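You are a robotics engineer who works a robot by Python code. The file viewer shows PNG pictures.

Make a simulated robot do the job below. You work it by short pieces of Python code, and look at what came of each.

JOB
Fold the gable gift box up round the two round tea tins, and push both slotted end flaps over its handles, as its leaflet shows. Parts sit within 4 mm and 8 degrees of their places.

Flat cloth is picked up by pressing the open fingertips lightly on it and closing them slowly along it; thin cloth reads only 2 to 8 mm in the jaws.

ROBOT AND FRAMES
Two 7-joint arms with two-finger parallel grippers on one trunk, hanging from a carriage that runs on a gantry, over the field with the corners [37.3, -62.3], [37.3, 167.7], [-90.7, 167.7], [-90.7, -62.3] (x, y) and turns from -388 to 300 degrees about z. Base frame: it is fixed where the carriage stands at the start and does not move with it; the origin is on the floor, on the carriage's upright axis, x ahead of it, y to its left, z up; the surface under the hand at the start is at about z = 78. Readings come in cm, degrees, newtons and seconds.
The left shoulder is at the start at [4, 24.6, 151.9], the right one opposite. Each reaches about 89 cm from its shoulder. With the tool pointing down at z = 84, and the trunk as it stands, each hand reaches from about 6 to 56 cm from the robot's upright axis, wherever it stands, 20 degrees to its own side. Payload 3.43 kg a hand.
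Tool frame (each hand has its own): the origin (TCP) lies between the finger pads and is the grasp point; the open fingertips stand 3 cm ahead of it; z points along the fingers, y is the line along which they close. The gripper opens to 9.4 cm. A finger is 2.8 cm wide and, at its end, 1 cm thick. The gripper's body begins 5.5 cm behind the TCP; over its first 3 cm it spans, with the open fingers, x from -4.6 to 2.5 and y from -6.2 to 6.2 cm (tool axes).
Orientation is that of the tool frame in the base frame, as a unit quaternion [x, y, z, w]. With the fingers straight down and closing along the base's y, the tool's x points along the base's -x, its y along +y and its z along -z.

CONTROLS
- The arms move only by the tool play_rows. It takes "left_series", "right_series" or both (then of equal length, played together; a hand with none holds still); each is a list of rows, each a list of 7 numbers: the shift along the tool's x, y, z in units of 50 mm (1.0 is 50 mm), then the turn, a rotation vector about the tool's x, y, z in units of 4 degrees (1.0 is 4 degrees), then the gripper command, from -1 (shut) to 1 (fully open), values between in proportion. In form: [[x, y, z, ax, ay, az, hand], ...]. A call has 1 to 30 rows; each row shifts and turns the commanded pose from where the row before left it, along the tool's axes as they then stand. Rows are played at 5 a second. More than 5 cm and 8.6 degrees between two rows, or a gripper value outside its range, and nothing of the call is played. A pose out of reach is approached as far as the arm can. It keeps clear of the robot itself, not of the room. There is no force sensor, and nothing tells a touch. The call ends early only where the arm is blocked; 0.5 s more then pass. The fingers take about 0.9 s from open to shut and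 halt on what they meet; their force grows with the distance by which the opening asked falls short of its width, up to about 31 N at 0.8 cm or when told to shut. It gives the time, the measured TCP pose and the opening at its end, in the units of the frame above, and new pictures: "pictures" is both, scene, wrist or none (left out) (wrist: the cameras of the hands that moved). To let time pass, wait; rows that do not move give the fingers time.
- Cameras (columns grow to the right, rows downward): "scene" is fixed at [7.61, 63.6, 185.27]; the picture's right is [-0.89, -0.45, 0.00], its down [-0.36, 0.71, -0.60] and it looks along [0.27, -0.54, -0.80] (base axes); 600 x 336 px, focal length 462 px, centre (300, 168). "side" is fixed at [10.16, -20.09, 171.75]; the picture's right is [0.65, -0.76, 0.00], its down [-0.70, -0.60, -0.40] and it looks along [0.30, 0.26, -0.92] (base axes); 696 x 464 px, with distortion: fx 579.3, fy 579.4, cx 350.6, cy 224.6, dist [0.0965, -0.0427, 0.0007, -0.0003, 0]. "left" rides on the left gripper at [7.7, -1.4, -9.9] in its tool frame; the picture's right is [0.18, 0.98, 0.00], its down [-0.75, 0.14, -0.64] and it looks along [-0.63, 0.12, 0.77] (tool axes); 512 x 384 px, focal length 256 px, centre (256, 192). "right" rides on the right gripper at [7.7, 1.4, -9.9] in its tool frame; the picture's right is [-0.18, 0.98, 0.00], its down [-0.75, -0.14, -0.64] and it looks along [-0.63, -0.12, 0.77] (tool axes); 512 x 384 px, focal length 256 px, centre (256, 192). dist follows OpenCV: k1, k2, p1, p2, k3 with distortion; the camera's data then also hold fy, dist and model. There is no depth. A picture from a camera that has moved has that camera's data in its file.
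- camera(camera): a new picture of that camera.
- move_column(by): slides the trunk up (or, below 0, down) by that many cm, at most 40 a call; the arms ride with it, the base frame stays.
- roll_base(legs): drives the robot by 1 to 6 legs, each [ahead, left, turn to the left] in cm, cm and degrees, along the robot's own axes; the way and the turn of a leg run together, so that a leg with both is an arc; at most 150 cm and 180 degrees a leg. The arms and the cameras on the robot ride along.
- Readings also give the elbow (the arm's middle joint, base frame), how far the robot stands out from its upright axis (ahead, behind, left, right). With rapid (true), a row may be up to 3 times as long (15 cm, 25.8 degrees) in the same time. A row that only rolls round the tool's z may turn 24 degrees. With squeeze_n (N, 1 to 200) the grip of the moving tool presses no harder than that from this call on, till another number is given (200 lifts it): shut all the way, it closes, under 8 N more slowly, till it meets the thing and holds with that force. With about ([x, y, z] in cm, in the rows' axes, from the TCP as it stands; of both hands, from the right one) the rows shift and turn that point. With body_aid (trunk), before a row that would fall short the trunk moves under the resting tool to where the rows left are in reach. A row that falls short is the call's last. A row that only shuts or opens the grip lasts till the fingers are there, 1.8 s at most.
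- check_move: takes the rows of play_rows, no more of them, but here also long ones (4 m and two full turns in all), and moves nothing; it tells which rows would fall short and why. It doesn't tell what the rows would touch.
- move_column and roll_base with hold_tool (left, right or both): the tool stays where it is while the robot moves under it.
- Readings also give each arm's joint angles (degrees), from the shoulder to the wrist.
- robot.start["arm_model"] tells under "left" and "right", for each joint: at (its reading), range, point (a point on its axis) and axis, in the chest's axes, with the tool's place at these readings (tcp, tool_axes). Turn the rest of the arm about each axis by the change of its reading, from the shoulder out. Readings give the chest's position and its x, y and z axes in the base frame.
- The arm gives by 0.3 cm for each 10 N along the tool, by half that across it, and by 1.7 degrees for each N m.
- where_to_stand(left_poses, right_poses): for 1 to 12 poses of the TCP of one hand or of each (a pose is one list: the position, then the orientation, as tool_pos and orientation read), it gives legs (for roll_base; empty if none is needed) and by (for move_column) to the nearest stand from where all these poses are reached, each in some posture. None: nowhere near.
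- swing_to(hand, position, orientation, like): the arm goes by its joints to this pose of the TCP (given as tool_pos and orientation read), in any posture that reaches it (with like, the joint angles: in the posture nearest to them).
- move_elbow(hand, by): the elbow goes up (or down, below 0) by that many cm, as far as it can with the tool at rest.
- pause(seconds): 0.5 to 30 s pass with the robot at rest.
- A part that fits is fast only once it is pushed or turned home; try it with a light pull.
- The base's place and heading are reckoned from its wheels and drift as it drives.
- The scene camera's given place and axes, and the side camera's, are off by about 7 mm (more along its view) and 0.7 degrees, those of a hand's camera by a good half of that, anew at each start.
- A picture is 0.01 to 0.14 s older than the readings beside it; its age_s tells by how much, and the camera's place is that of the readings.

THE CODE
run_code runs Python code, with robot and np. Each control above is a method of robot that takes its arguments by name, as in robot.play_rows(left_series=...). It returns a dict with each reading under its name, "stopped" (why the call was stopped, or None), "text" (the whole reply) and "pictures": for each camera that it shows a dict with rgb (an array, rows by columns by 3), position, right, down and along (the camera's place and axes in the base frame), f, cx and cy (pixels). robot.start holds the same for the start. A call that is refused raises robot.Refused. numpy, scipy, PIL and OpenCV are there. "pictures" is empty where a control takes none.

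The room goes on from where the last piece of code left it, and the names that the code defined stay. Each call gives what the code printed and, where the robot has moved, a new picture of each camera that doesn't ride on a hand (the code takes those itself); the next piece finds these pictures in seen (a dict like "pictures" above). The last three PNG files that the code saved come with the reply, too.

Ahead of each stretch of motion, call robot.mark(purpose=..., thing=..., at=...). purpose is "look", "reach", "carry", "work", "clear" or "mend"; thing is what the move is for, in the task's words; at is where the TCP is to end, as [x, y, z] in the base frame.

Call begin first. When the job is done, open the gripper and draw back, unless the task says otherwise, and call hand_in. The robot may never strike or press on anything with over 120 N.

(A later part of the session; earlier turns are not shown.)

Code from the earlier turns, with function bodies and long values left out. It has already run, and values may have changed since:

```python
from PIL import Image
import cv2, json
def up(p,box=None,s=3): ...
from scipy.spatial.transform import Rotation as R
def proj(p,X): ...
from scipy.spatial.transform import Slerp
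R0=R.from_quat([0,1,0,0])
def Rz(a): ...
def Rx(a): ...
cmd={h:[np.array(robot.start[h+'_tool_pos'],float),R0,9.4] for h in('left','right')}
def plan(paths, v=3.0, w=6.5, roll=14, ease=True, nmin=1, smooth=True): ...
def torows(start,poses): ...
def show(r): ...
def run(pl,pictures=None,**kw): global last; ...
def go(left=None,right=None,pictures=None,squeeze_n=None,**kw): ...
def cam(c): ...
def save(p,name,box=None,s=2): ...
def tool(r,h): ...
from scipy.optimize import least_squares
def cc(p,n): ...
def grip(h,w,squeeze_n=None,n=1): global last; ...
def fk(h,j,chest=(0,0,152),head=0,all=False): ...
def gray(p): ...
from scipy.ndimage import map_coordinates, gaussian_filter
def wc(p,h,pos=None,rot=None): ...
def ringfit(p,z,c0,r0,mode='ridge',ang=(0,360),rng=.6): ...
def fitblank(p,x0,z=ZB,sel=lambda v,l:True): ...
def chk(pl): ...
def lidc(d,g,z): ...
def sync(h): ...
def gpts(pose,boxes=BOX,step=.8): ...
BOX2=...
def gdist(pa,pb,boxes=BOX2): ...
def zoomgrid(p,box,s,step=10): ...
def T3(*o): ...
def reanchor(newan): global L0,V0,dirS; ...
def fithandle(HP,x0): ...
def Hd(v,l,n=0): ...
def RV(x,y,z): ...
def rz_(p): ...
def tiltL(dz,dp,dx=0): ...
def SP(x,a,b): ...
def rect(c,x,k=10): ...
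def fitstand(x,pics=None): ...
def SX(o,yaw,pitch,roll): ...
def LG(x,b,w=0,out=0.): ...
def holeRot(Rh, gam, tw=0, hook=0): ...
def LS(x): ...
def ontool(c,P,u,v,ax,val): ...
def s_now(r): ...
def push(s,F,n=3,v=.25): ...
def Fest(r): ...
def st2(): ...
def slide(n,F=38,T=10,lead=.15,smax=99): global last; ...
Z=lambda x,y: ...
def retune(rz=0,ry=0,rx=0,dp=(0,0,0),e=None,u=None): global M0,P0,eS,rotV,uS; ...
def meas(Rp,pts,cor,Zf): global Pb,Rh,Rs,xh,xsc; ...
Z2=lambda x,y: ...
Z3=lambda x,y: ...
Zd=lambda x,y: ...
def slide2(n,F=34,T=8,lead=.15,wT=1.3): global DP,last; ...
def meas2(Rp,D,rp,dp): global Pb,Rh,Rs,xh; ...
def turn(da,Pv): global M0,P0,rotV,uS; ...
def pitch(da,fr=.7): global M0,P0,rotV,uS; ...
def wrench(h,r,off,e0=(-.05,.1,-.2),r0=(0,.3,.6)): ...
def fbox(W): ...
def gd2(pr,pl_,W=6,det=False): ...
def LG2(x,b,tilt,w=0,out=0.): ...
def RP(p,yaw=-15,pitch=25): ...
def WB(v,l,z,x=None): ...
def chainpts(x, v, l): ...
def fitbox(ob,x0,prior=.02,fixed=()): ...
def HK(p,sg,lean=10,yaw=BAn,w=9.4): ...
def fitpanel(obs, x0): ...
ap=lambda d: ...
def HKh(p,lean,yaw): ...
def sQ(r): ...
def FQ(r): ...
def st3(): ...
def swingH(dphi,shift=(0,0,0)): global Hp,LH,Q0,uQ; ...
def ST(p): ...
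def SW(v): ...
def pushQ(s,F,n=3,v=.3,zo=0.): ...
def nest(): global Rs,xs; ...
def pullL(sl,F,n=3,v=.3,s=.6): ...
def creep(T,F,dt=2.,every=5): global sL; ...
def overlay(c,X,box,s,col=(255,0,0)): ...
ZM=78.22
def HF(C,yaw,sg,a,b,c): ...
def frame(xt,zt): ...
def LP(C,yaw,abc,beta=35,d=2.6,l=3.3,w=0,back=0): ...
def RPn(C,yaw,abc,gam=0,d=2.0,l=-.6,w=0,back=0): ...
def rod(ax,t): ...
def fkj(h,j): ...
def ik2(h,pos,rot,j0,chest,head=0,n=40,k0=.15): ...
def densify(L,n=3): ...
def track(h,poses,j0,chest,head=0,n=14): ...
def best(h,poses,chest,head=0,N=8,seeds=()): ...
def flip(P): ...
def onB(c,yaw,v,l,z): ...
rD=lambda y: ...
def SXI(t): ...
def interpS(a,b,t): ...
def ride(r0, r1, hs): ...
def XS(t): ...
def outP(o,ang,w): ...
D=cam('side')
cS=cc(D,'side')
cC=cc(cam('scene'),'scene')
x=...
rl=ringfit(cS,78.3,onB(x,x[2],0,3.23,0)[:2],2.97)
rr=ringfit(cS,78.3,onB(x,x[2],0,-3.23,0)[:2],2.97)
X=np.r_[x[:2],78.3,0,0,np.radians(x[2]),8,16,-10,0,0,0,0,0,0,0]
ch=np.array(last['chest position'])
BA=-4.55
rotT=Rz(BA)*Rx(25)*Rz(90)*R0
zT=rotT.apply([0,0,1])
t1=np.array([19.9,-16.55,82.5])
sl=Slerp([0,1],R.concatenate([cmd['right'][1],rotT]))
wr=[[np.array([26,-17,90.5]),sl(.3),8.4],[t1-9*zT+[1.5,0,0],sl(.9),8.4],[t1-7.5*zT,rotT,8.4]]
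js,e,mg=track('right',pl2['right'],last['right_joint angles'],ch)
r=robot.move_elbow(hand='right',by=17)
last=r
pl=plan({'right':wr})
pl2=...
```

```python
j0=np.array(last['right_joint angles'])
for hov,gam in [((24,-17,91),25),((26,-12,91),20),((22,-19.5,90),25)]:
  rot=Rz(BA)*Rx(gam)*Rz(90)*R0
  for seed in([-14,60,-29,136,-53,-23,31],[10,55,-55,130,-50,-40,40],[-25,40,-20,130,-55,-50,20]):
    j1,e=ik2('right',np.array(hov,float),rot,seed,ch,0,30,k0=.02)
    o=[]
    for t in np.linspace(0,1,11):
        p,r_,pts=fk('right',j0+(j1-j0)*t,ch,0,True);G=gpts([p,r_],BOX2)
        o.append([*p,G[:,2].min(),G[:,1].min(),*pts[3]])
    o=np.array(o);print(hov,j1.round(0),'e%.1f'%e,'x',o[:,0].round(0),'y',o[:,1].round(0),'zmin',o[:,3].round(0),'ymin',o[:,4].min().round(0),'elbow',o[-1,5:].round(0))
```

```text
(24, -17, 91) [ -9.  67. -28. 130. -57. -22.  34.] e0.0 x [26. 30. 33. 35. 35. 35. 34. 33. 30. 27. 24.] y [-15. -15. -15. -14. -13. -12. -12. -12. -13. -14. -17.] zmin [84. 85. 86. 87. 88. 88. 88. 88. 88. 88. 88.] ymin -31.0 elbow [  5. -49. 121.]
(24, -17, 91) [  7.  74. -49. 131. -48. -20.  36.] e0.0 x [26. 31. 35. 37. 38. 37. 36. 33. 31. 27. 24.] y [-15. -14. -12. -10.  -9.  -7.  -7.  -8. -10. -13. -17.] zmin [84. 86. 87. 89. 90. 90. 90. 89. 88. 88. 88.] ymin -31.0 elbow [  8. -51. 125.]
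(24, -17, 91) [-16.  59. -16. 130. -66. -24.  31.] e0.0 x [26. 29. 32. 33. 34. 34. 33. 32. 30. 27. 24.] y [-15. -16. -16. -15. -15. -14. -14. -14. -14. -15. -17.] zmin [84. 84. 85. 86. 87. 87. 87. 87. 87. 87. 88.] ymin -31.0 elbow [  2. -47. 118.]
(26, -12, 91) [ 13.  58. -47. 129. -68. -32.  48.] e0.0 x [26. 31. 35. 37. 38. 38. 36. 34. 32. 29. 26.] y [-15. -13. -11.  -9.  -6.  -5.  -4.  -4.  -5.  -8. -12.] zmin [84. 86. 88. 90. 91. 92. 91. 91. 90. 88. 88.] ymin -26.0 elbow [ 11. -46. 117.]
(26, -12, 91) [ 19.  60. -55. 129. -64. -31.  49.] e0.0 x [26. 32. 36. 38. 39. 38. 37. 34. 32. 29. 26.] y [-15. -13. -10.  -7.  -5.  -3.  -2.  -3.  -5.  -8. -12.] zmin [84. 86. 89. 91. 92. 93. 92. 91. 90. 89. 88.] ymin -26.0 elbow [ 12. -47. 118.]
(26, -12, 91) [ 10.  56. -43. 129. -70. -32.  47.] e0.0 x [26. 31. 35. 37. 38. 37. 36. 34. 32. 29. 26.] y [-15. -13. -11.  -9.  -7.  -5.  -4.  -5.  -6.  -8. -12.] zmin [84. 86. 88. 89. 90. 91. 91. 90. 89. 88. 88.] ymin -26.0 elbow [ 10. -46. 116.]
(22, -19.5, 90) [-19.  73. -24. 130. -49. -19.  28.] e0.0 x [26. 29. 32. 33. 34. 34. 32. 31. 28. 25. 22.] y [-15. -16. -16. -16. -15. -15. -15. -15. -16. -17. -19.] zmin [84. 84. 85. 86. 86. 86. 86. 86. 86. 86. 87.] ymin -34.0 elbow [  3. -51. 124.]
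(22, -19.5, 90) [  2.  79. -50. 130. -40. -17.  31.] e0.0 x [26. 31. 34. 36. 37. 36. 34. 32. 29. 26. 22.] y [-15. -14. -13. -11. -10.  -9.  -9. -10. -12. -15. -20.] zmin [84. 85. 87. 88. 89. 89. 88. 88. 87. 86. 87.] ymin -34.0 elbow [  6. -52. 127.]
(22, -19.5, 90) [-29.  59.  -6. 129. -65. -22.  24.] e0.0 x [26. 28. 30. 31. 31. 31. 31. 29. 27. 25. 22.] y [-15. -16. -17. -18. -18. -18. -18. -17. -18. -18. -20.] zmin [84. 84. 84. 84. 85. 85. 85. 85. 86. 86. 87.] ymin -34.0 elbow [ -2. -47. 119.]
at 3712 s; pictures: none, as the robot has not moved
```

```python
hov=np.array([23.,-18,91])
robot.mark(purpose='reach',thing='tea tin',at=hov.tolist())
r=robot.swing_to(hand='right',position=hov.tolist(),orientation=rotT.as_quat().tolist(),like=[7,74,-49,131,-48,-20,36]);last=r
cmd['right'][0]=hov.copy();cmd['right'][1]=rotT;show(r)
pR=cam('right');save(pR,'c.png',None,2)
pr,qr=tool(last,'right');cR=wc(pR,'right',pr,qr)
print(lidc(cR,[20,-16.5],83.8),lidc(cR,[20,-24.5],83.8))
```

```text
left [36.24 35.28 94.16] err [0.28 0.16 0.05] rot err [-0.2 -0.2 -0.2] w 5.53 j [54.6, 73.4, -90.6, 98.4, -41.8, 36.8, -131.1]
right [ 23.   -18.02  90.95] err [ 0.   -0.02 -0.05] rot err [ 0.2  0.  -0. ] w 8.43 j [4.5, 76.1, -48.7, 131.1, -45.6, -18.8, 34.0]
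t 3715.7 stopped None chest [0.26, 5.91, 136.12]
[ 19.8744 -17.0138   2.9146] [ 20.1131 -24.1878   2.6051]
at 3716 s; pictures: scene, side, c.png
```

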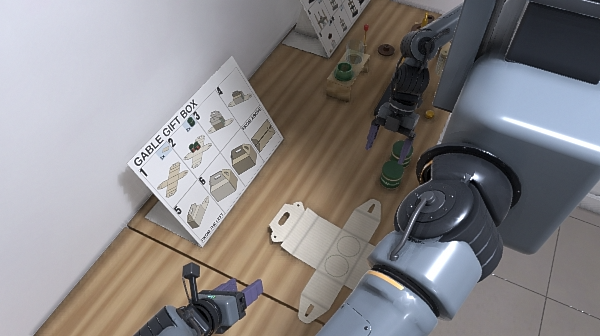

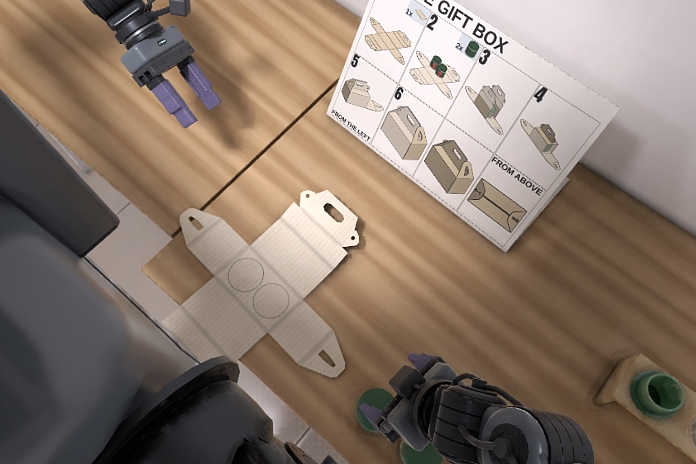

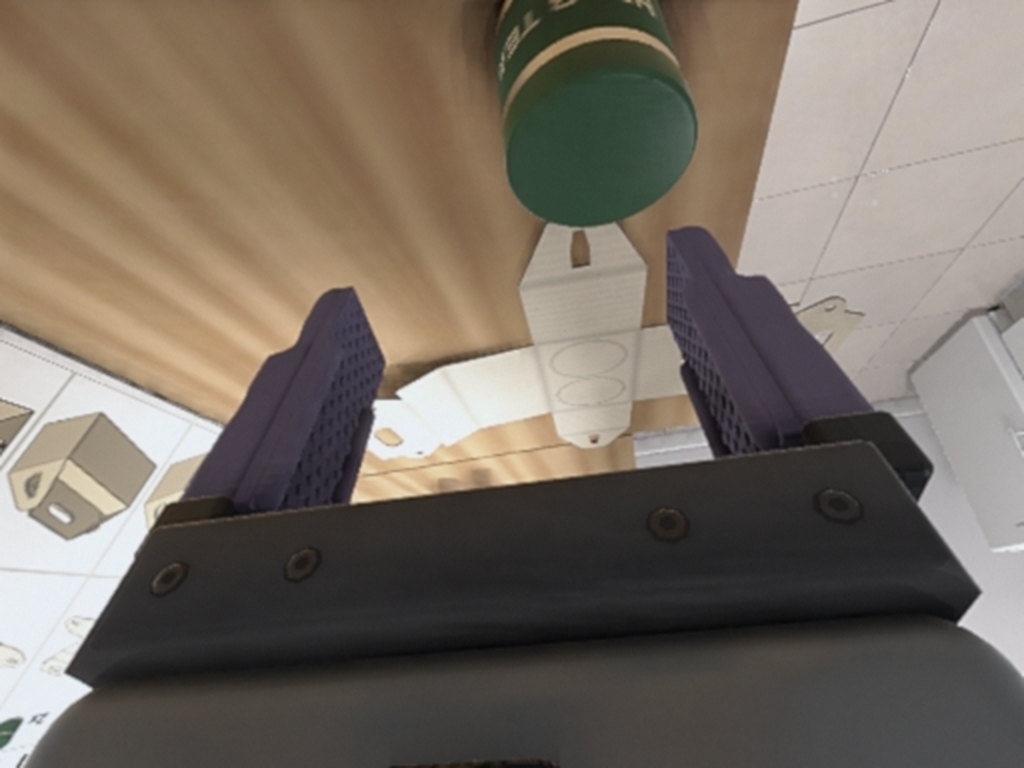

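```python
def circ(im,c,cen,z,rad,box,s,col=(255,0,0)):
    a=np.linspace(0,2*np.pi,80);W=np.c_[cen[0]+rad*np.cos(a),cen[1]+rad*np.sin(a),np.full(80,z)]
    cv2.polylines(im,[((proj(c,W)-box[:2])*s).round().astype(np.int32)],False,col,1,cv2.LINE_AA)
box=(180,0,440,240);im=overlay(cR,X,box,4)
circ(im,cR,[19.87,-17.0],83.8,2.95,box,4);circ(im,cR,[19.87,-17.0],78.15,2.95,box,4)
circ(im,cR,[22.62,13.96],78.3,2.95,box,4);circ(im,cR,[22.1,7.57],78.3,2.95,box,4)
Image.fromarray(im).save('a.png')
cS=cc(seen['side'],'side');box=(335,370,465,464);im=np.array(up(cS,box,8))
for c_ in([19.87,-17.0],[20,-24.5]): circ(im,cS,c_,83.8,2.95,box,8)
Image.fromarray(im).save('b.png')
```

```text
at 3716 s; pictures: a.png, b.png
```

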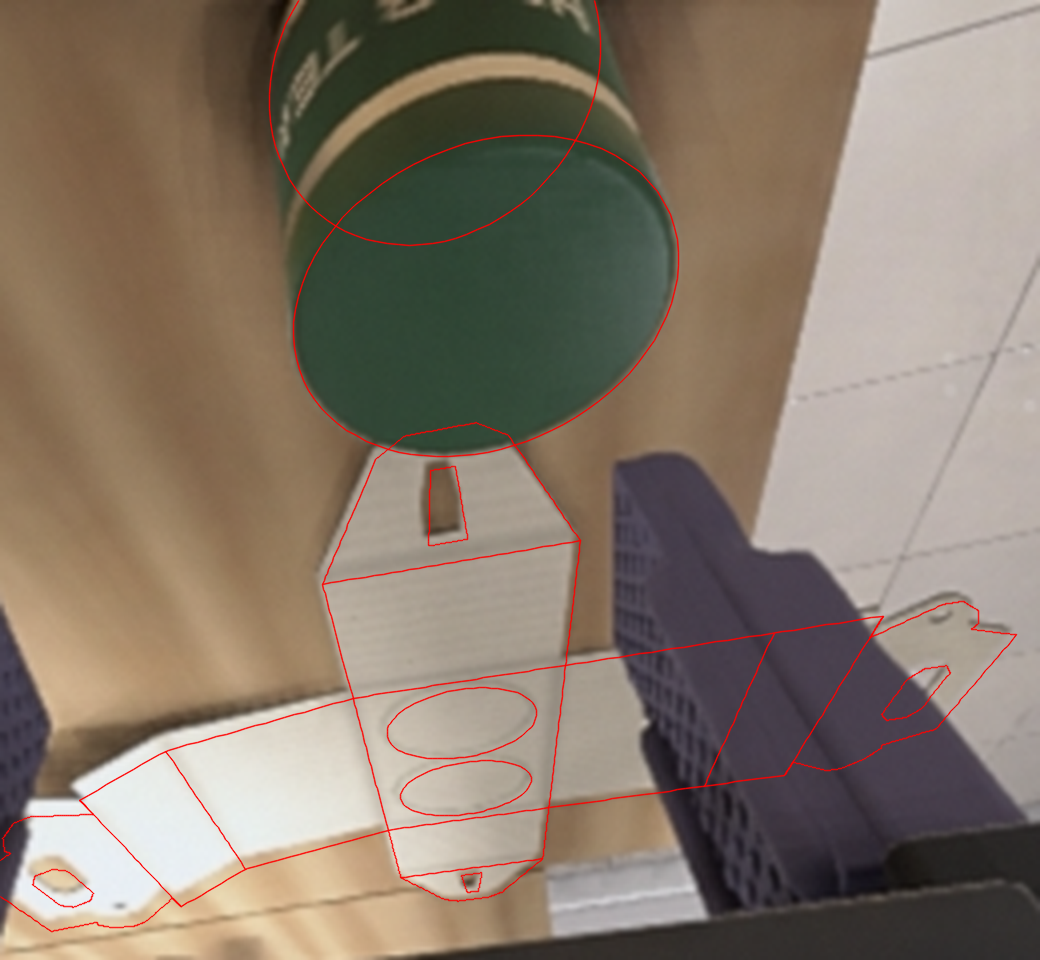

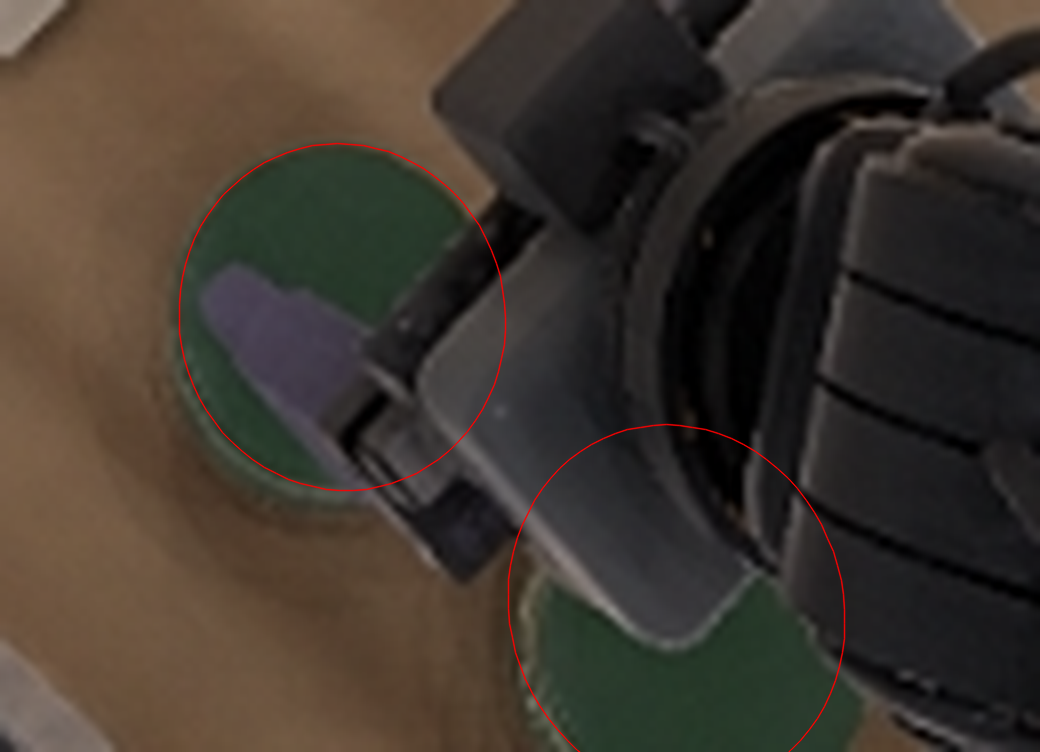

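```python
t1=np.array([19.85,-16.9,82.5])
ringL=np.array([22.62,13.96]);ringR=np.array([22.10,7.57])
pl=plan({'right':[[t1-6*zT+[.3,0,0],rotT,8.4],[t1-3*zT,rotT,8.4],[t1,rotT,8.4]]},v=2)
carry=[[t1+[0,.5,2],rotT,0],[np.array([21,-3,86]),rotT,0],[np.r_[ringL+[0,-2],84.6],rotT,0],[np.r_[ringL,83.3],rotT,0]]
if chk(plan({'right':[[t1,rotT,8.4]]+carry})):
    robot.mark(purpose='reach',thing='tea tin',at=t1.tolist())
    r=run(pl);r=grip('right',0,squeeze_n=15)
    g1=tool(r,'right')
    if 5.4<r['right_gripper_width']<6.2:
        robot.mark(purpose='carry',thing='tea tin',at=[*ringL,82.65])
        r=go(right=carry,v=2.8,pictures='wrist')
        save(r['pictures']['right'],'c.png',None,2)
```

```text
18 every row is in reach
left [36.21 35.28 94.18] err [0.25 0.16 0.07] rot err [-0.2 -0.2 -0.2] w 5.53 j [54.6, 73.5, -90.6, 98.5, -41.8, 36.8, -131.1]
right [ 19.78 -16.87  82.57] err [-0.07  0.03  0.07] rot err [ 0.2  0.  -0.2] w 8.43 j [-2.4, 67.9, -54.4, 120.4, -34.6, -22.7, 19.9]
t 3717.6 stopped None chest [0.24, 5.9, 136.11]
left [36.21 35.29 94.18] err [0.25 0.17 0.07] rot err [-0.2 -0.2 -0.2] w 5.53 j [54.6, 73.5, -90.6, 98.5, -41.8, 36.8, -131.1]
right [ 19.78 -16.87  82.57] err [-0.07  0.03  0.07] rot err [ 0.2  0.  -0.2] w 5.88 j [-2.4, 67.9, -54.4, 120.4, -34.6, -22.6, 19.9]
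t 3719.3 stopped None chest [0.24, 5.9, 136.11]
left [36.2  35.28 94.18] err [0.24 0.16 0.07] rot err [-0.2 -0.2 -0.2] w 5.53 j [54.8, 73.7, -90.5, 98.8, -42.0, 36.8, -130.9]
right [22.69 14.07 83.36] err [0.07 0.11 0.06] rot err [ 0.1 -0.1 -0. ] w 5.87 j [14.4, 18.3, -67.3, 104.1, -50.7, -55.1, 37.0]
t 3722.6 stopped None chest [0.22, 5.8, 135.99]
at 3723 s; pictures: scene, side, c.png
```

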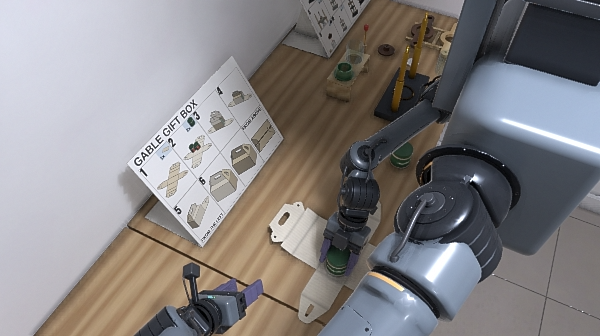

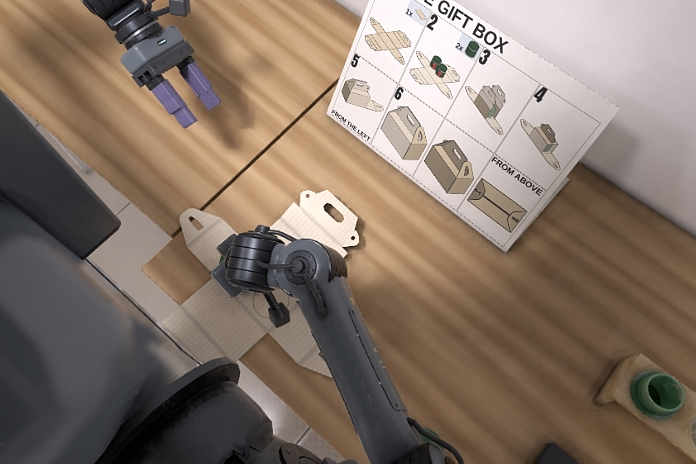

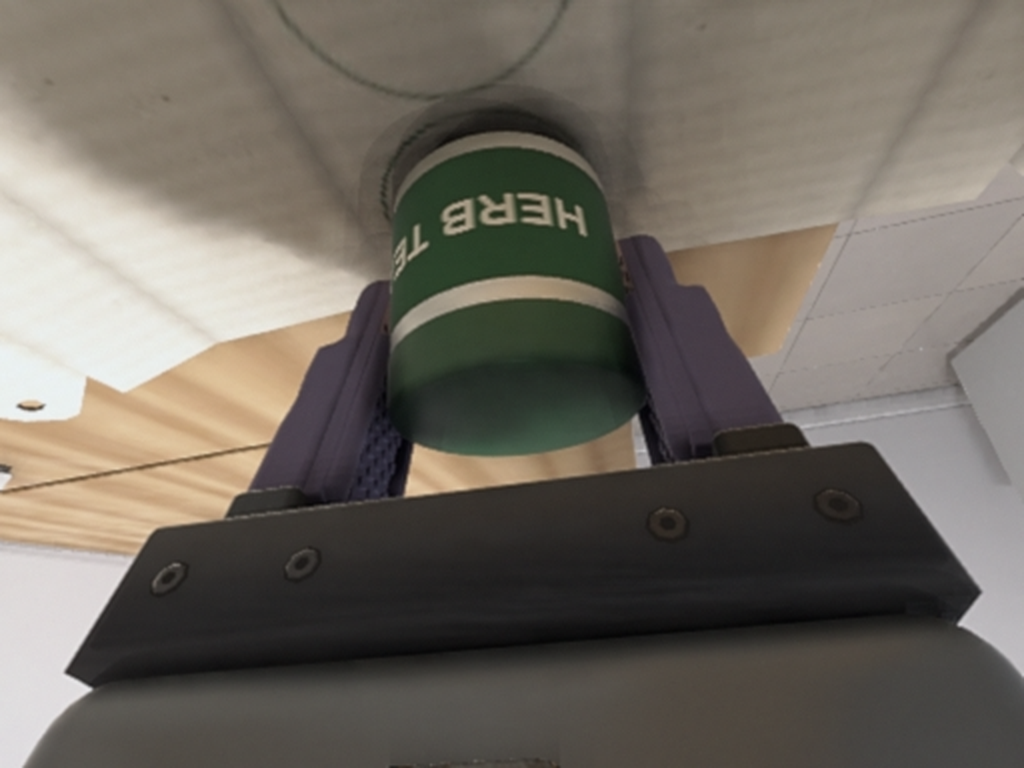

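```python
pr,qr=tool(last,'right');cR=wc(r['pictures']['right'],'right',pr,qr)
def edgefit(p,z,c0,rad,ang,sign=1,rng=.5):
    g=gaussian_filter(gray(p),.6);c=np.array(c0,float)
    for it in range(3):
        pts=[]
        for a in np.radians(np.arange(ang[0],ang[1],3)):
            d=np.array([np.cos(a),np.sin(a)]);rs=rad+np.linspace(-rng,rng,61)/(1+it*.7);W=np.c_[c+rs[:,None]*d,np.full(61,z)];uv=proj(p,W)-.5
            v=np.gradient(map_coordinates(g,[uv[:,1],uv[:,0]],order=1));pts.append(W[np.argmax(sign*v),:2])
        pts=np.array(pts);s=least_squares(lambda x:np.linalg.norm(pts-x,axis=1)-rad,c,loss='cauchy',f_scale=.03);c=s.x
    return c,round(float(np.median(abs(s.fun))),3)
print('right ring',ringfit(cR,78.3,ringR,2.95,ang=(10,165)))
zb=78.15+pr[2]-g1[0][2]
tb=edgefit(cR,zb,pr[:2],2.93,(205,335),-1);print('tin bottom',tb,zb,pr)
box=(120,0,360,240);im=np.array(up(cR,box,4.5))
rr=ringfit(cR,78.3,ringR,2.95,ang=(10,165))[0];rl=rr+Rz(BA).apply([0,6.44,0])[:2];print(rl)
circ(im,cR,rr,78.3,2.95,box,4.5);circ(im,cR,rl,78.3,2.95,box,4.5);circ(im,cR,tb[0],zb,2.93,box,4.5,(0,0,255));circ(im,cR,tb[0],zb+5.65,2.95,box,4.5,(0,0,255))
Image.fromarray(im).save('a.png')
```

```text
right ring (array([22.3626,  7.3709]), np.float64(2.927), 0.007)
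tin bottom (array([22.656 , 13.8311]), 0.008) 78.94 [22.69 14.07 83.36]
[22.8734 13.7906]
at 3723 s; pictures: a.png
```

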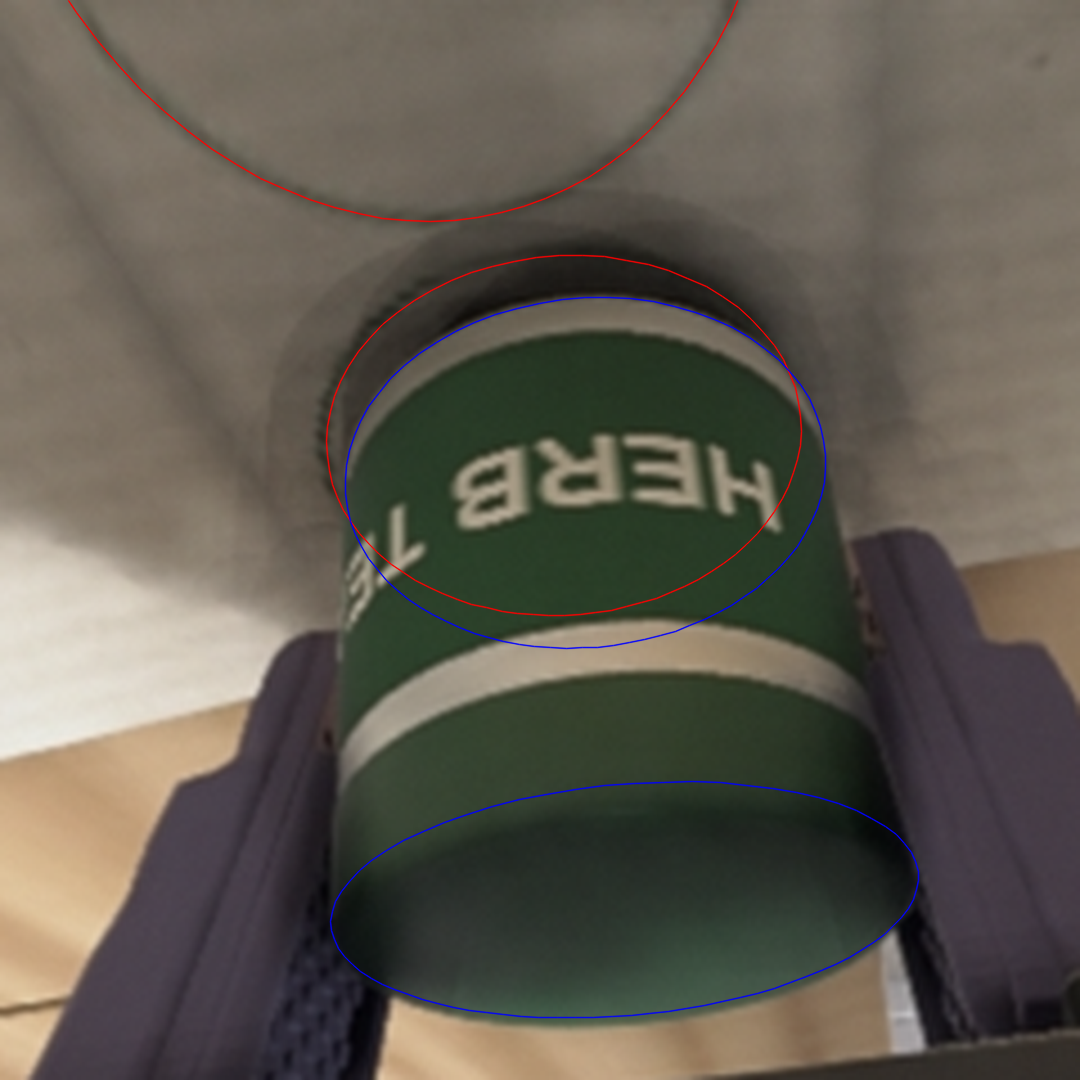

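```python
tgt=cmd['right'][0]+[.27,-.04,0];tgt[2]=82.64
r=go(right=[[tgt+[0,0,.3],rotT,0],[tgt,rotT,0]],v=.3,pictures='wrist')
pr,qr=tool(last,'right');cR=wc(r['pictures']['right'],'right',pr,qr)
rr=ringfit(cR,78.3,rr,2.95,ang=(15,160))[0];rl=rr+Rz(BA).apply([0,6.44,0])[:2]
tb=edgefit(cR,78.3,rl,2.93,(205,335),-1);print(rr,rl,tb)
im=np.array(up(cR,box,4.5));circ(im,cR,rl,78.3,2.95,box,4.5);Image.fromarray(im).save('a.png')
```

```text
left [36.22 35.29 94.19] err [0.26 0.17 0.08] rot err [-0.2 -0.2 -0.2] w 5.53 j [54.8, 73.7, -90.5, 98.8, -42.0, 36.8, -130.9]
right [22.93 14.05 82.73] err [0.04 0.13 0.09] rot err [ 0.1 -0.  -0.2] w 5.88 j [14.6, 18.4, -67.6, 102.9, -49.3, -54.2, 35.8]
t 3723.7 stopped None chest [0.23, 5.8, 135.99]
[22.3699  7.3716] [22.8808 13.7913] (array([22.9074, 13.8217]), 0.006)
at 3724 s; pictures: scene, side, a.png
```

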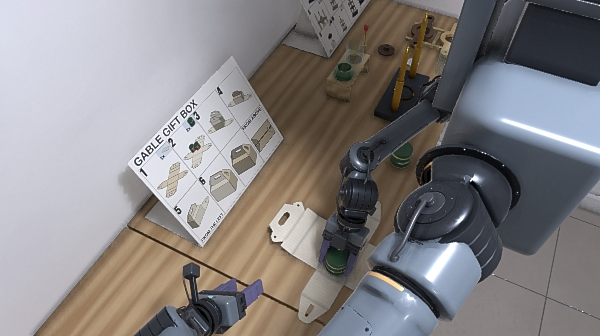

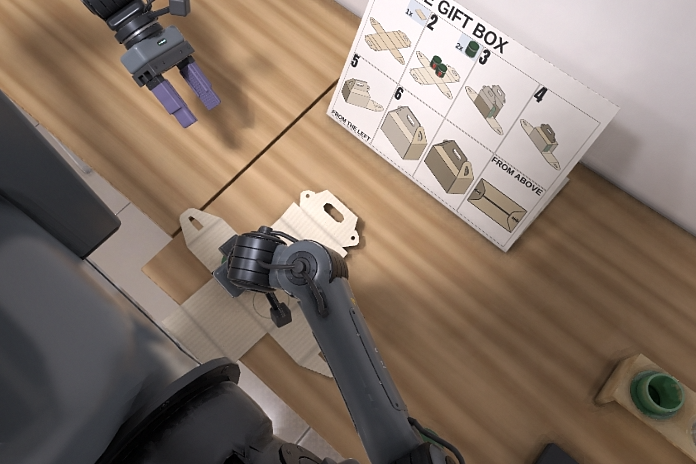

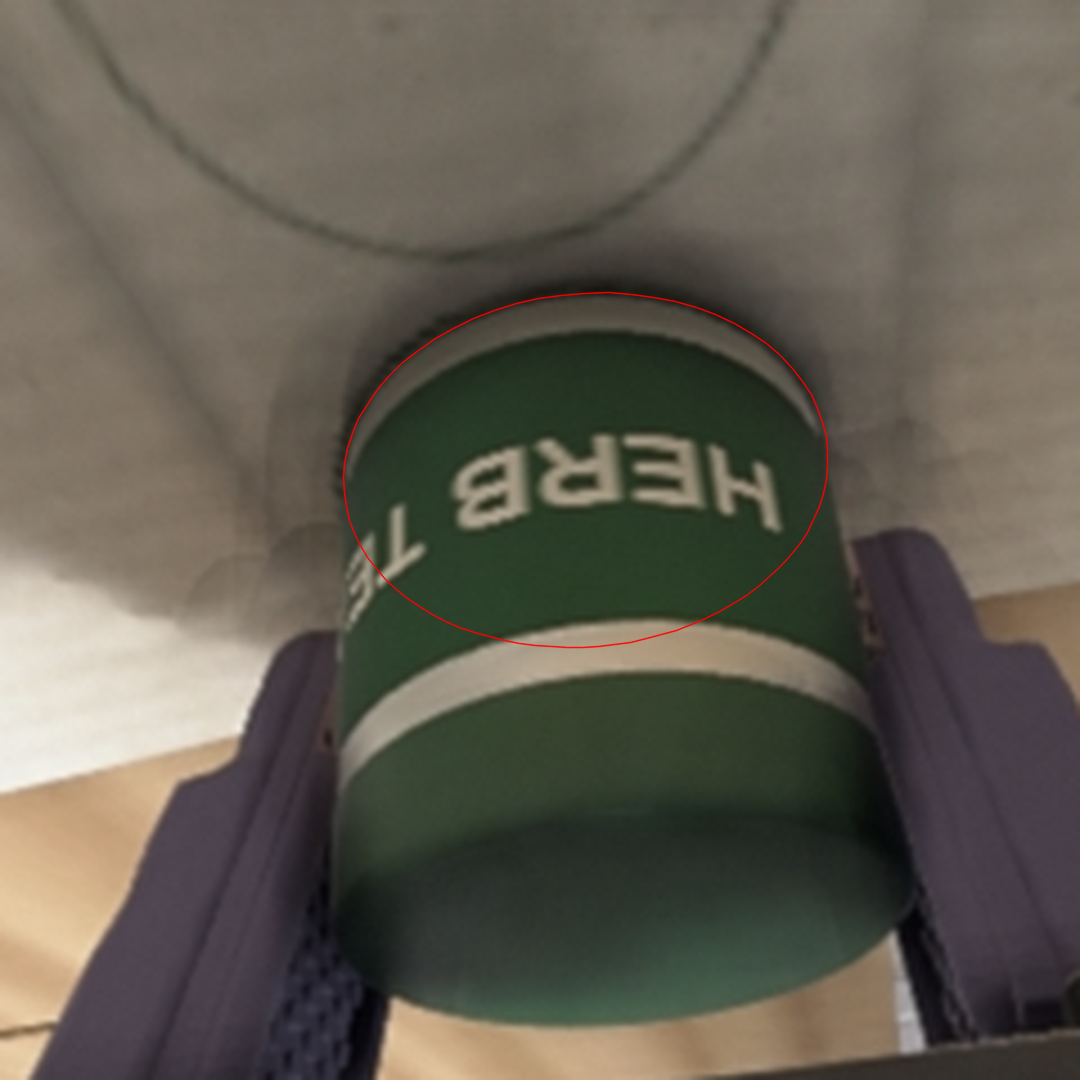

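```python
robot.mark(purpose='clear',thing='tea tin',at=(cmd['right'][0]-5*zT).tolist())
r=grip('right',8.2)
p0=cmd['right'][0];t2=np.array([19.75,-25.0,82.5])
wr=[[p0+[0,-4,2.5],rotT,8.4],[np.array([21,-8,88.5]),rotT,8.4],[t2-7*zT+[0,2,.6],rotT,8.4],[t2-6*zT,rotT,8.4]]
pl=plan({'right':wr},v=3.2)
print(gpts(pl['right'][-1],BOX2).min(0))
if chk(pl):
    robot.mark(purpose='reach',thing='second tea tin',at=t2.tolist())
    r=run(pl,'wrist');pr,qr=tool(last,'right');cR=wc(r['pictures']['right'],'right',pr,qr)
    c2=lidc(cR,t2,83.8);print(c2)
    im=np.array(up(cR,None,2));circ(im,cR,c2,83.8,2.95,(0,0),2);Image.fromarray(im).save('c.png')
```

```text
left [36.21 35.28 94.18] err [0.25 0.16 0.07] rot err [-0.3 -0.2 -0.1] w 5.53 j [54.8, 73.7, -90.5, 98.8, -42.0, 36.8, -130.9]
right [22.73 13.82 82.68] err [-0.16 -0.1   0.04] rot err [ 0.1 -0.  -0.2] w 8.19 j [14.6, 18.4, -67.7, 102.8, -49.0, -54.1, 35.6]
t 3724.6 stopped None chest [0.22, 5.8, 135.98]
[ 13.542  -41.8252  84.585 ]
16 every row is in reach
left [36.2  35.29 94.18] err [0.24 0.17 0.07] rot err [-0.2 -0.  -0.2] w 5.53 j [54.8, 73.7, -90.5, 98.8, -42.0, 36.8, -130.9]
right [ 19.54 -27.59  87.97] err [-0.0088 -0.0623  0.0322] rot err [ 0.3 -0.1 -0. ] w 8.38 j [-9.5, 90.4, -49.0, 124.2, -26.4, -4.8, 21.0]
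t 3728.2 stopped None chest [0.22, 5.8, 135.98]
[ 19.9996 -25.048    2.8899]
at 3728 s; pictures: scene, side, c.png
```

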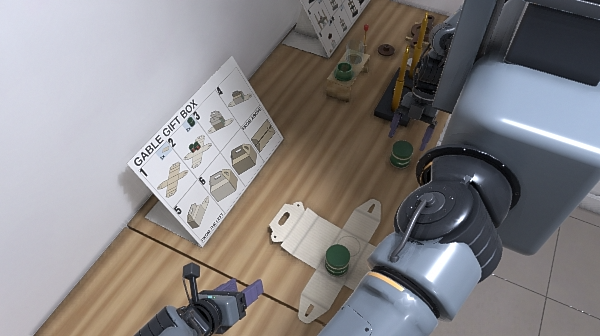

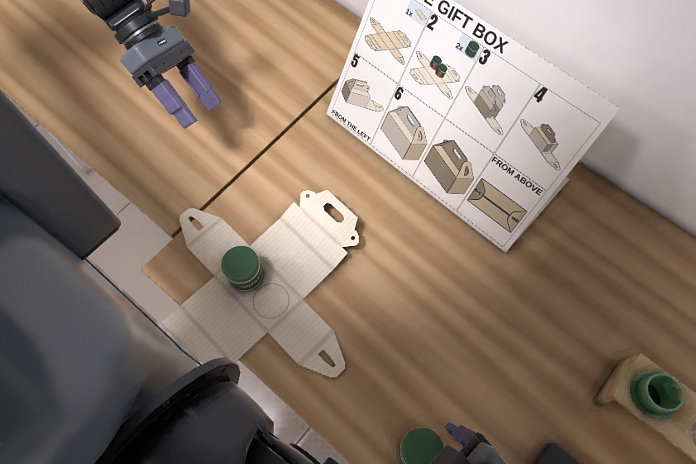

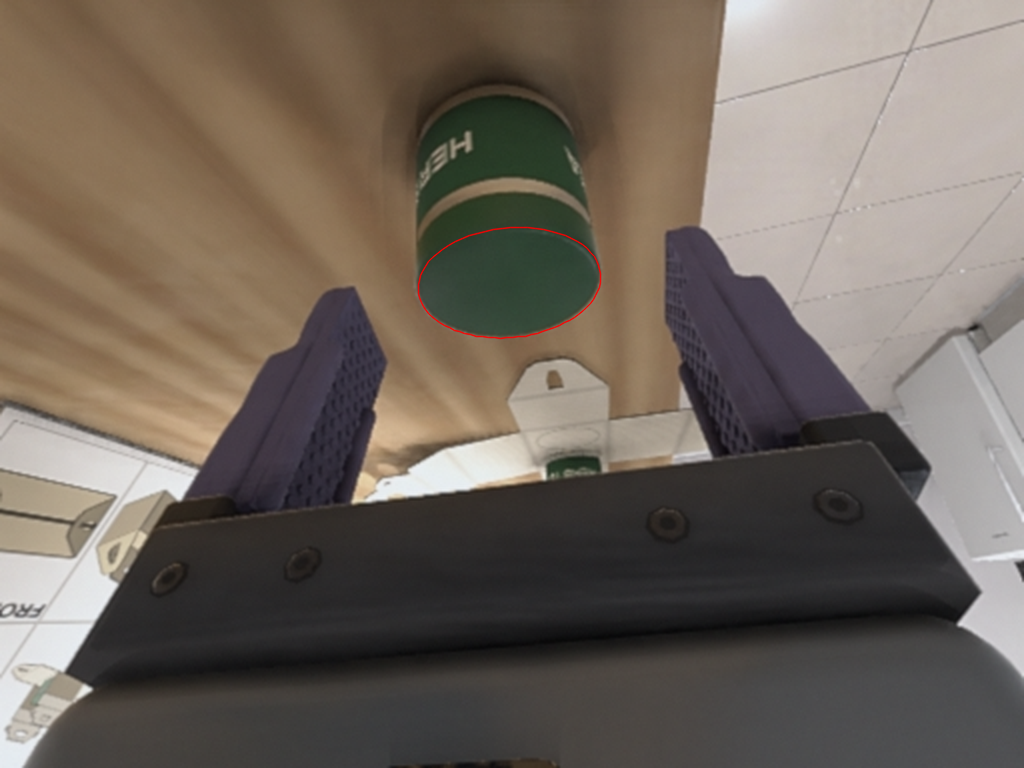

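```python
cS=cc(seen['side'],'side');print('tin1 side',lidc(cS,ringL,83.95),'ring',ringL)
t2=np.array([20.0,-25.05,82.5])
carry=[[t2+[0,.5,2],rotT,0],[np.array([21,-9,85.5]),rotT,0],[np.r_[rr+[0,-2],84.4],rotT,0],[np.r_[rr+[0,-.1],83.3],rotT,0]]
robot.mark(purpose='reach',thing='second tea tin',at=t2.tolist())
r=go(right=[[t2-3*zT,rotT,8.4],[t2,rotT,8.4]],v=1.8);r=grip('right',0,squeeze_n=15);g1=tool(r,'right')
if 5.4<r['right_gripper_width']<6.2:
    robot.mark(purpose='carry',thing='second tea tin',at=[*rr,82.65])
    r=go(right=carry,v=2.8,pictures='wrist')
    pr,qr=tool(last,'right');cR=wc(r['pictures']['right'],'right',pr,qr);zb=78.15+pr[2]-g1[0][2]
    tb=edgefit(cR,zb,pr[:2],2.93,(205,335),-1);print('tin bottom',tb,zb,pr)
    box=(120,0,360,240);im=overlay(cR,np.r_[(rr+rl)/2,X[2:]],box,4.5)
    circ(im,cR,rr,78.3,2.95,box,4.5);circ(im,cR,tb[0],zb,2.93,box,4.5,(0,0,255));Image.fromarray(im).save('a.png')
```

```text
tin1 side [22.6299 13.9859  2.9941] ring [22.62 13.96]
left [36.21 35.3  94.19] err [0.25 0.18 0.08] rot err [-0.2 -0.  -0.2] w 5.53 j [54.8, 73.7, -90.5, 98.8, -42.0, 36.8, -130.9]
right [ 19.92 -25.    82.44] err [-0.08  0.05 -0.06] rot err [ 0.2  0.  -0.2] w 8.38 j [-8.2, 77.7, -49.4, 116.5, -30.7, -9.8, 16.2]
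t 3729.4 stopped None chest [0.22, 5.81, 135.98]
left [36.21 35.29 94.18] err [0.25 0.17 0.07] rot err [-0.2 -0.  -0.2] w 5.53 j [54.8, 73.7, -90.5, 98.8, -42.0, 36.8, -130.9]
right [ 19.89 -25.01  82.44] err [-0.11  0.04 -0.06] rot err [ 0.2  0.  -0.2] w 5.88 j [-8.2, 77.7, -49.5, 116.5, -30.7, -9.8, 16.2]
t 3731.2 stopped None chest [0.22, 5.8, 135.98]
left [36.21 35.29 94.18] err [0.25 0.17 0.07] rot err [-0.2 -0.  -0.2] w 5.53 j [54.8, 73.7, -90.5, 98.8, -42.0, 36.8, -130.9]
right [22.52  7.22 83.18] err [ 0.1501 -0.0516 -0.12  ] rot err [ 0.3 -0.1 -0. ] w 5.88 j [9.7, 28.3, -61.5, 111.1, -51.3, -51.4, 33.5]
t 3734.5 stopped None chest [0.22, 5.8, 136.01]
tin bottom (array([22.4888,  6.9102]), 0.013) 78.89000000000001 [22.52  7.22 83.18]
at 3734 s; pictures: scene, side, a.png
```

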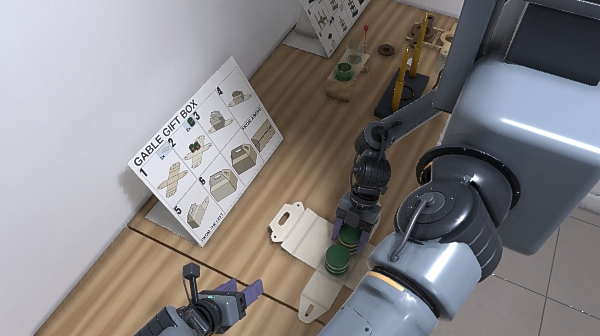

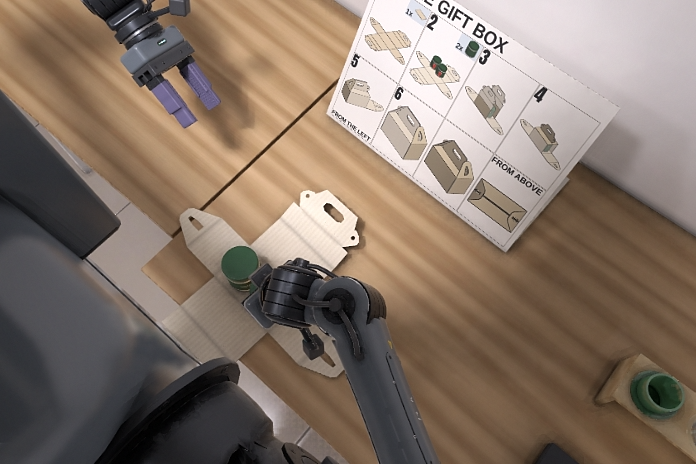

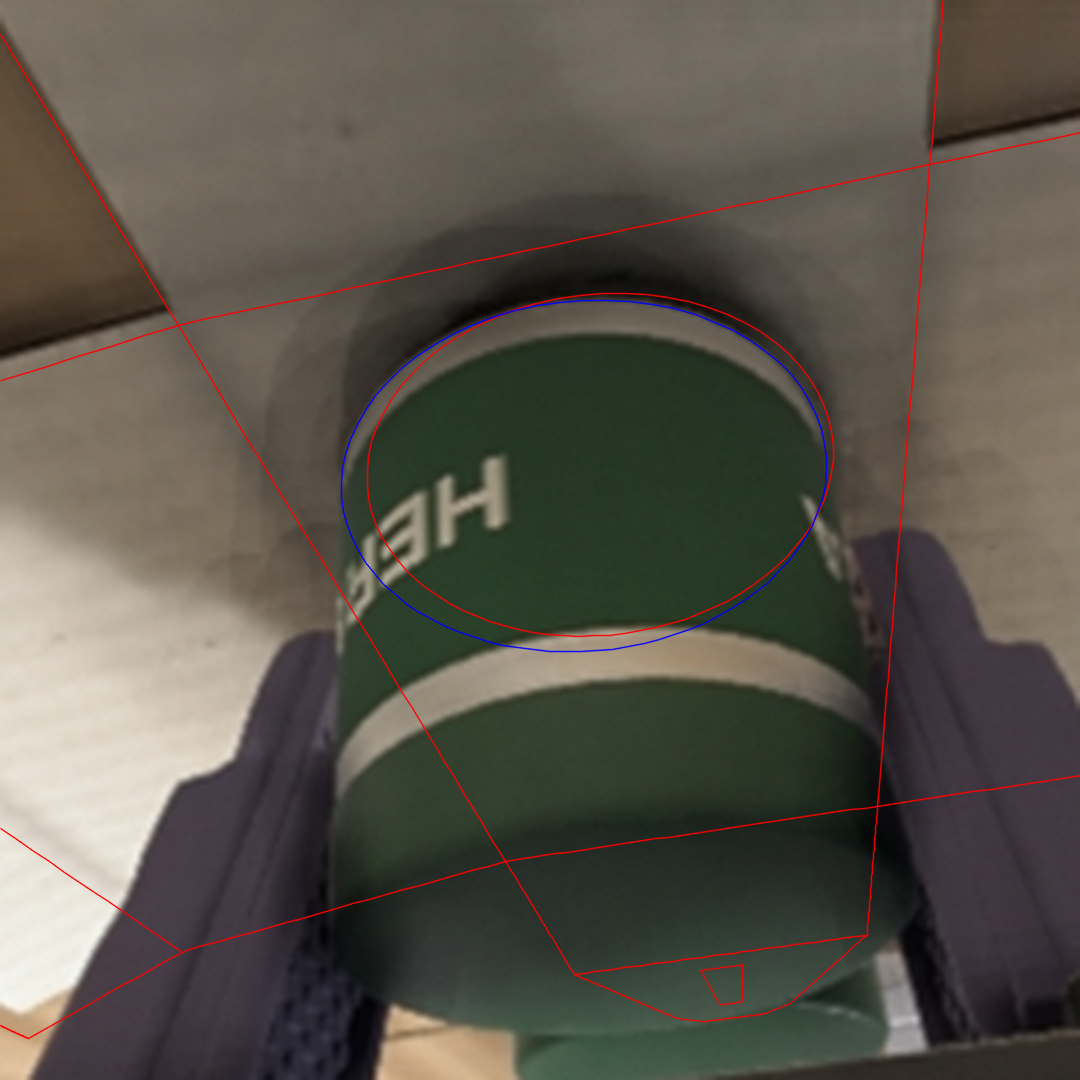

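```python
tgt=cmd['right'][0]+[-.08,.41,0];tgt[2]=82.44+.15+.03
r=go(right=[[tgt+[0,0,.35],rotT,0],[tgt,rotT,0]],v=.3,pictures='wrist')
pr,qr=tool(last,'right');cR=wc(r['pictures']['right'],'right',pr,qr)
tb=edgefit(cR,78.3,rr,2.93,(205,335),-1);print(rr,tb)
im=np.array(up(cR,box,4.5));Image.fromarray(im).save('a.png')
```

```text
left [36.22 35.29 94.19] err [0.26 0.17 0.08] rot err [-0.3 -0.1 -0.2] w 5.53 j [54.8, 73.7, -90.5, 98.8, -41.9, 36.8, -130.9]
right [22.33  7.64 82.67] err [ 0.0401 -0.0416  0.05  ] rot err [0.1 0.1 0. ] w 5.88 j [9.5, 27.8, -62.2, 110.0, -49.6, -51.4, 32.1]
t 3735.7 stopped None chest [0.23, 5.8, 136.02]
[22.3699  7.3716] (array([22.3095,  7.3904]), 0.008)
at 3736 s; pictures: scene, side, a.png
```

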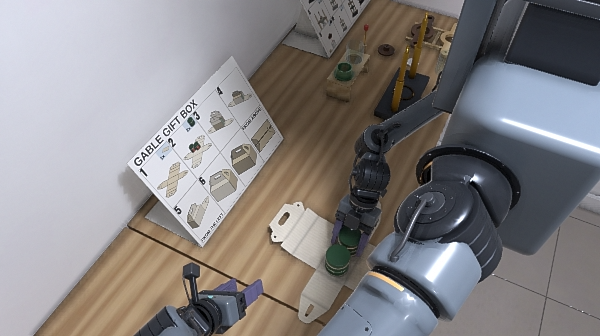

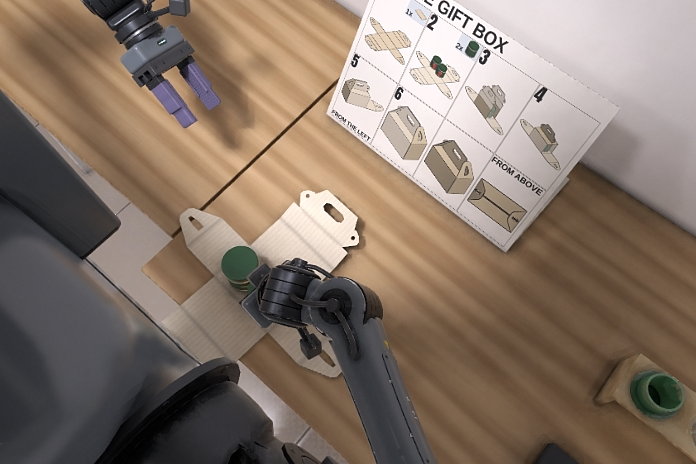

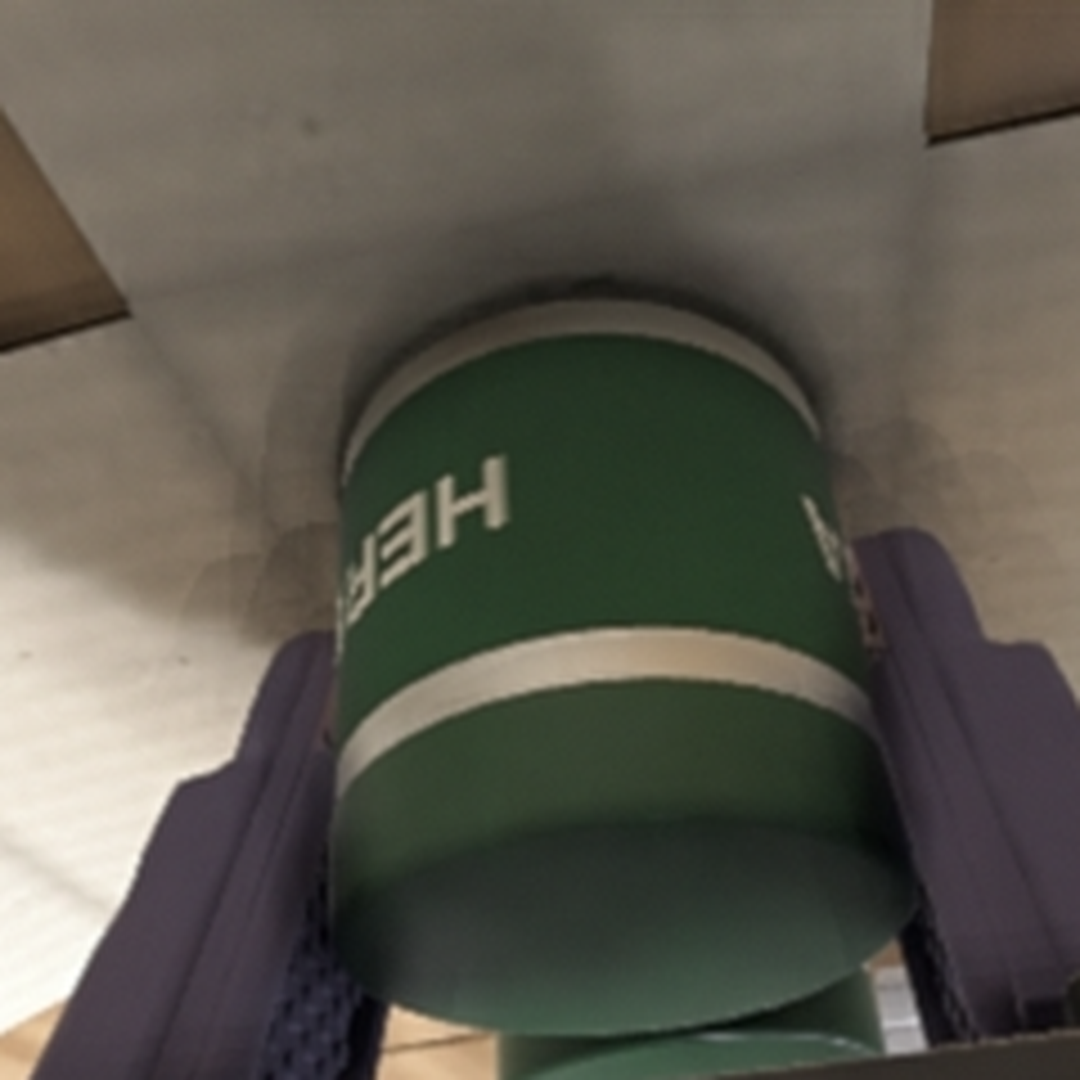

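```python
robot.mark(purpose='clear',thing='second tea tin',at=(cmd['right'][0]-5*zT).tolist())
r=grip('right',8.2)
BC=(rr+rl)/2;print(BC)
Rb=Rz(BA)
def Bx(v,l,h): return np.array([BC[0],BC[1],ZM])+Rb.apply([v,l,h])
def scoop(top,psi,depth,gap,w,gam=20,l=-.6):
    # far side: lower pad 'gap' under the handle's top edge (v,h), tip 'depth' past it
    u=Rb.apply([np.cos(np.radians(psi)),0,np.sin(np.radians(psi))]);n=Rb.apply([-np.sin(np.radians(psi)),0,np.cos(np.radians(psi))]);lh=Rb.apply([0,1,0])
    s,c=np.sin(np.radians(gam)),np.cos(np.radians(gam));zt=-c*u+s*lh
    tip=Bx(top[0],l,top[1])-depth*u+(w/2+.16-gap)*n
    return [tip-3*zt,frame(-(c*lh+s*u),zt),w]
top0=(19.85,3.6)
S0=scoop(top0,48,2.0,.6,5);Hv=scoop(top0,48,-1.6,.3,5)
print(S0[0],Hv[0],gpts(S0,BOX2)[:,2].min())
p0=cmd['right'][0];sl=Slerp([0,1],R.concatenate([rotT,Hv[1]]))
wr=[[p0+[0,-2.5,4.5],rotT,8.2],[np.array([29,2.5,90.5]),sl(.3),7],[Hv[0]+[-2.5,0,3],sl(.85),5.3],Hv]
LPf=lambda abc,**k:flip(LP(BC,BA,abc,beta=40,**k))
Lh=LPf((0,0,0),w=4,back=6.5)
sl=Slerp([0,1],R.concatenate([cmd['left'][1],Lh[1]]))
wl=[[np.array([26,33,93.]),sl(.2),5],[np.array([12,29,91.]),sl(.5),4.5],[Lh[0]+[0,1,5],sl(.9),4],Lh]
pl=plan({'left':wl,'right':wr},v=3.2);chk(pl)
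print([(np.round(gpts(P,BOX2)[:,2].min(),0),np.round(gpts(P,BOX2)[:,0].max(),0)) for P in pl['left']])
NP2=[(0,0,0),(25,8,0),(50,14,0),(80,20,-10),(88,55,-53),(90,90,-90)]
FP2=[(20,25,0),(35,28,-8),(55,28,-10),(75,28,-13),(80,55,-45),(80,90,-80)]
A_=[pl['left'][i] for i in(3,7,11,-1)]+[LPf(x) for x in densify(NP2,2)];B_=[pl['right'][i] for i in(3,7,11)]+[Hv,S0]+[RPn(BC,BA,x,20) for x in densify(FP2,2)]
print(robot.check_move(left_series=torows(cmd['left'],A_))['text']);print(robot.check_move(right_series=torows(cmd['right'],B_))['text'])
print(gdist(A_[-1],B_[-1]))
```

```text
left [36.21 35.28 94.18] err [0.25 0.16 0.07] rot err [-0.3 -0.1 -0.2] w 5.53 j [54.8, 73.7, -90.5, 98.8, -42.0, 36.8, -130.9]
right [22.34  7.69 82.48] err [ 0.0501  0.0084 -0.14  ] rot err [ 0.  -0.   0.1] w 8.19 j [9.6, 27.7, -62.4, 109.8, -49.4, -51.7, 31.9]
t 3736.7 stopped None chest [0.22, 5.8, 136.01]
[22.6254 10.5814]
[41.3041  7.4638 83.8071] [43.4832  7.2904 86.6832] 80.46099386029567
17 every row is in reach
[(np.float64(91.0), np.float64(43.0)), (np.float64(90.0), np.float64(40.0)), (np.float64(90.0), np.float64(37.0)), (np.float64(90.0), np.float64(34.0)), (np.float64(90.0), np.float64(31.0)), (np.float64(89.0), np.float64(28.0)), (np.float64(88.0), np.float64(25.0)), (np.float64(87.0), np.float64(22.0)), (np.float64(86.0), np.float64(19.0)), (np.float64(85.0), np.float64(16.0)), (np.float64(84.0), np.float64(13.0)), (np.float64(82.0), np.float64(10.0)), (np.float64(80.0), np.float64(7.0)), (np.float64(78.0), np.float64(5.0)), (np.float64(76.0), np.float64(4.0)), (np.float64(74.0), np.float64(3.0)), (np.float64(73.0), np.float64(3.0))]
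every row is in reach
every row is in reach
1.6777727787098917
at 3737 s; pictures: scene, side
```

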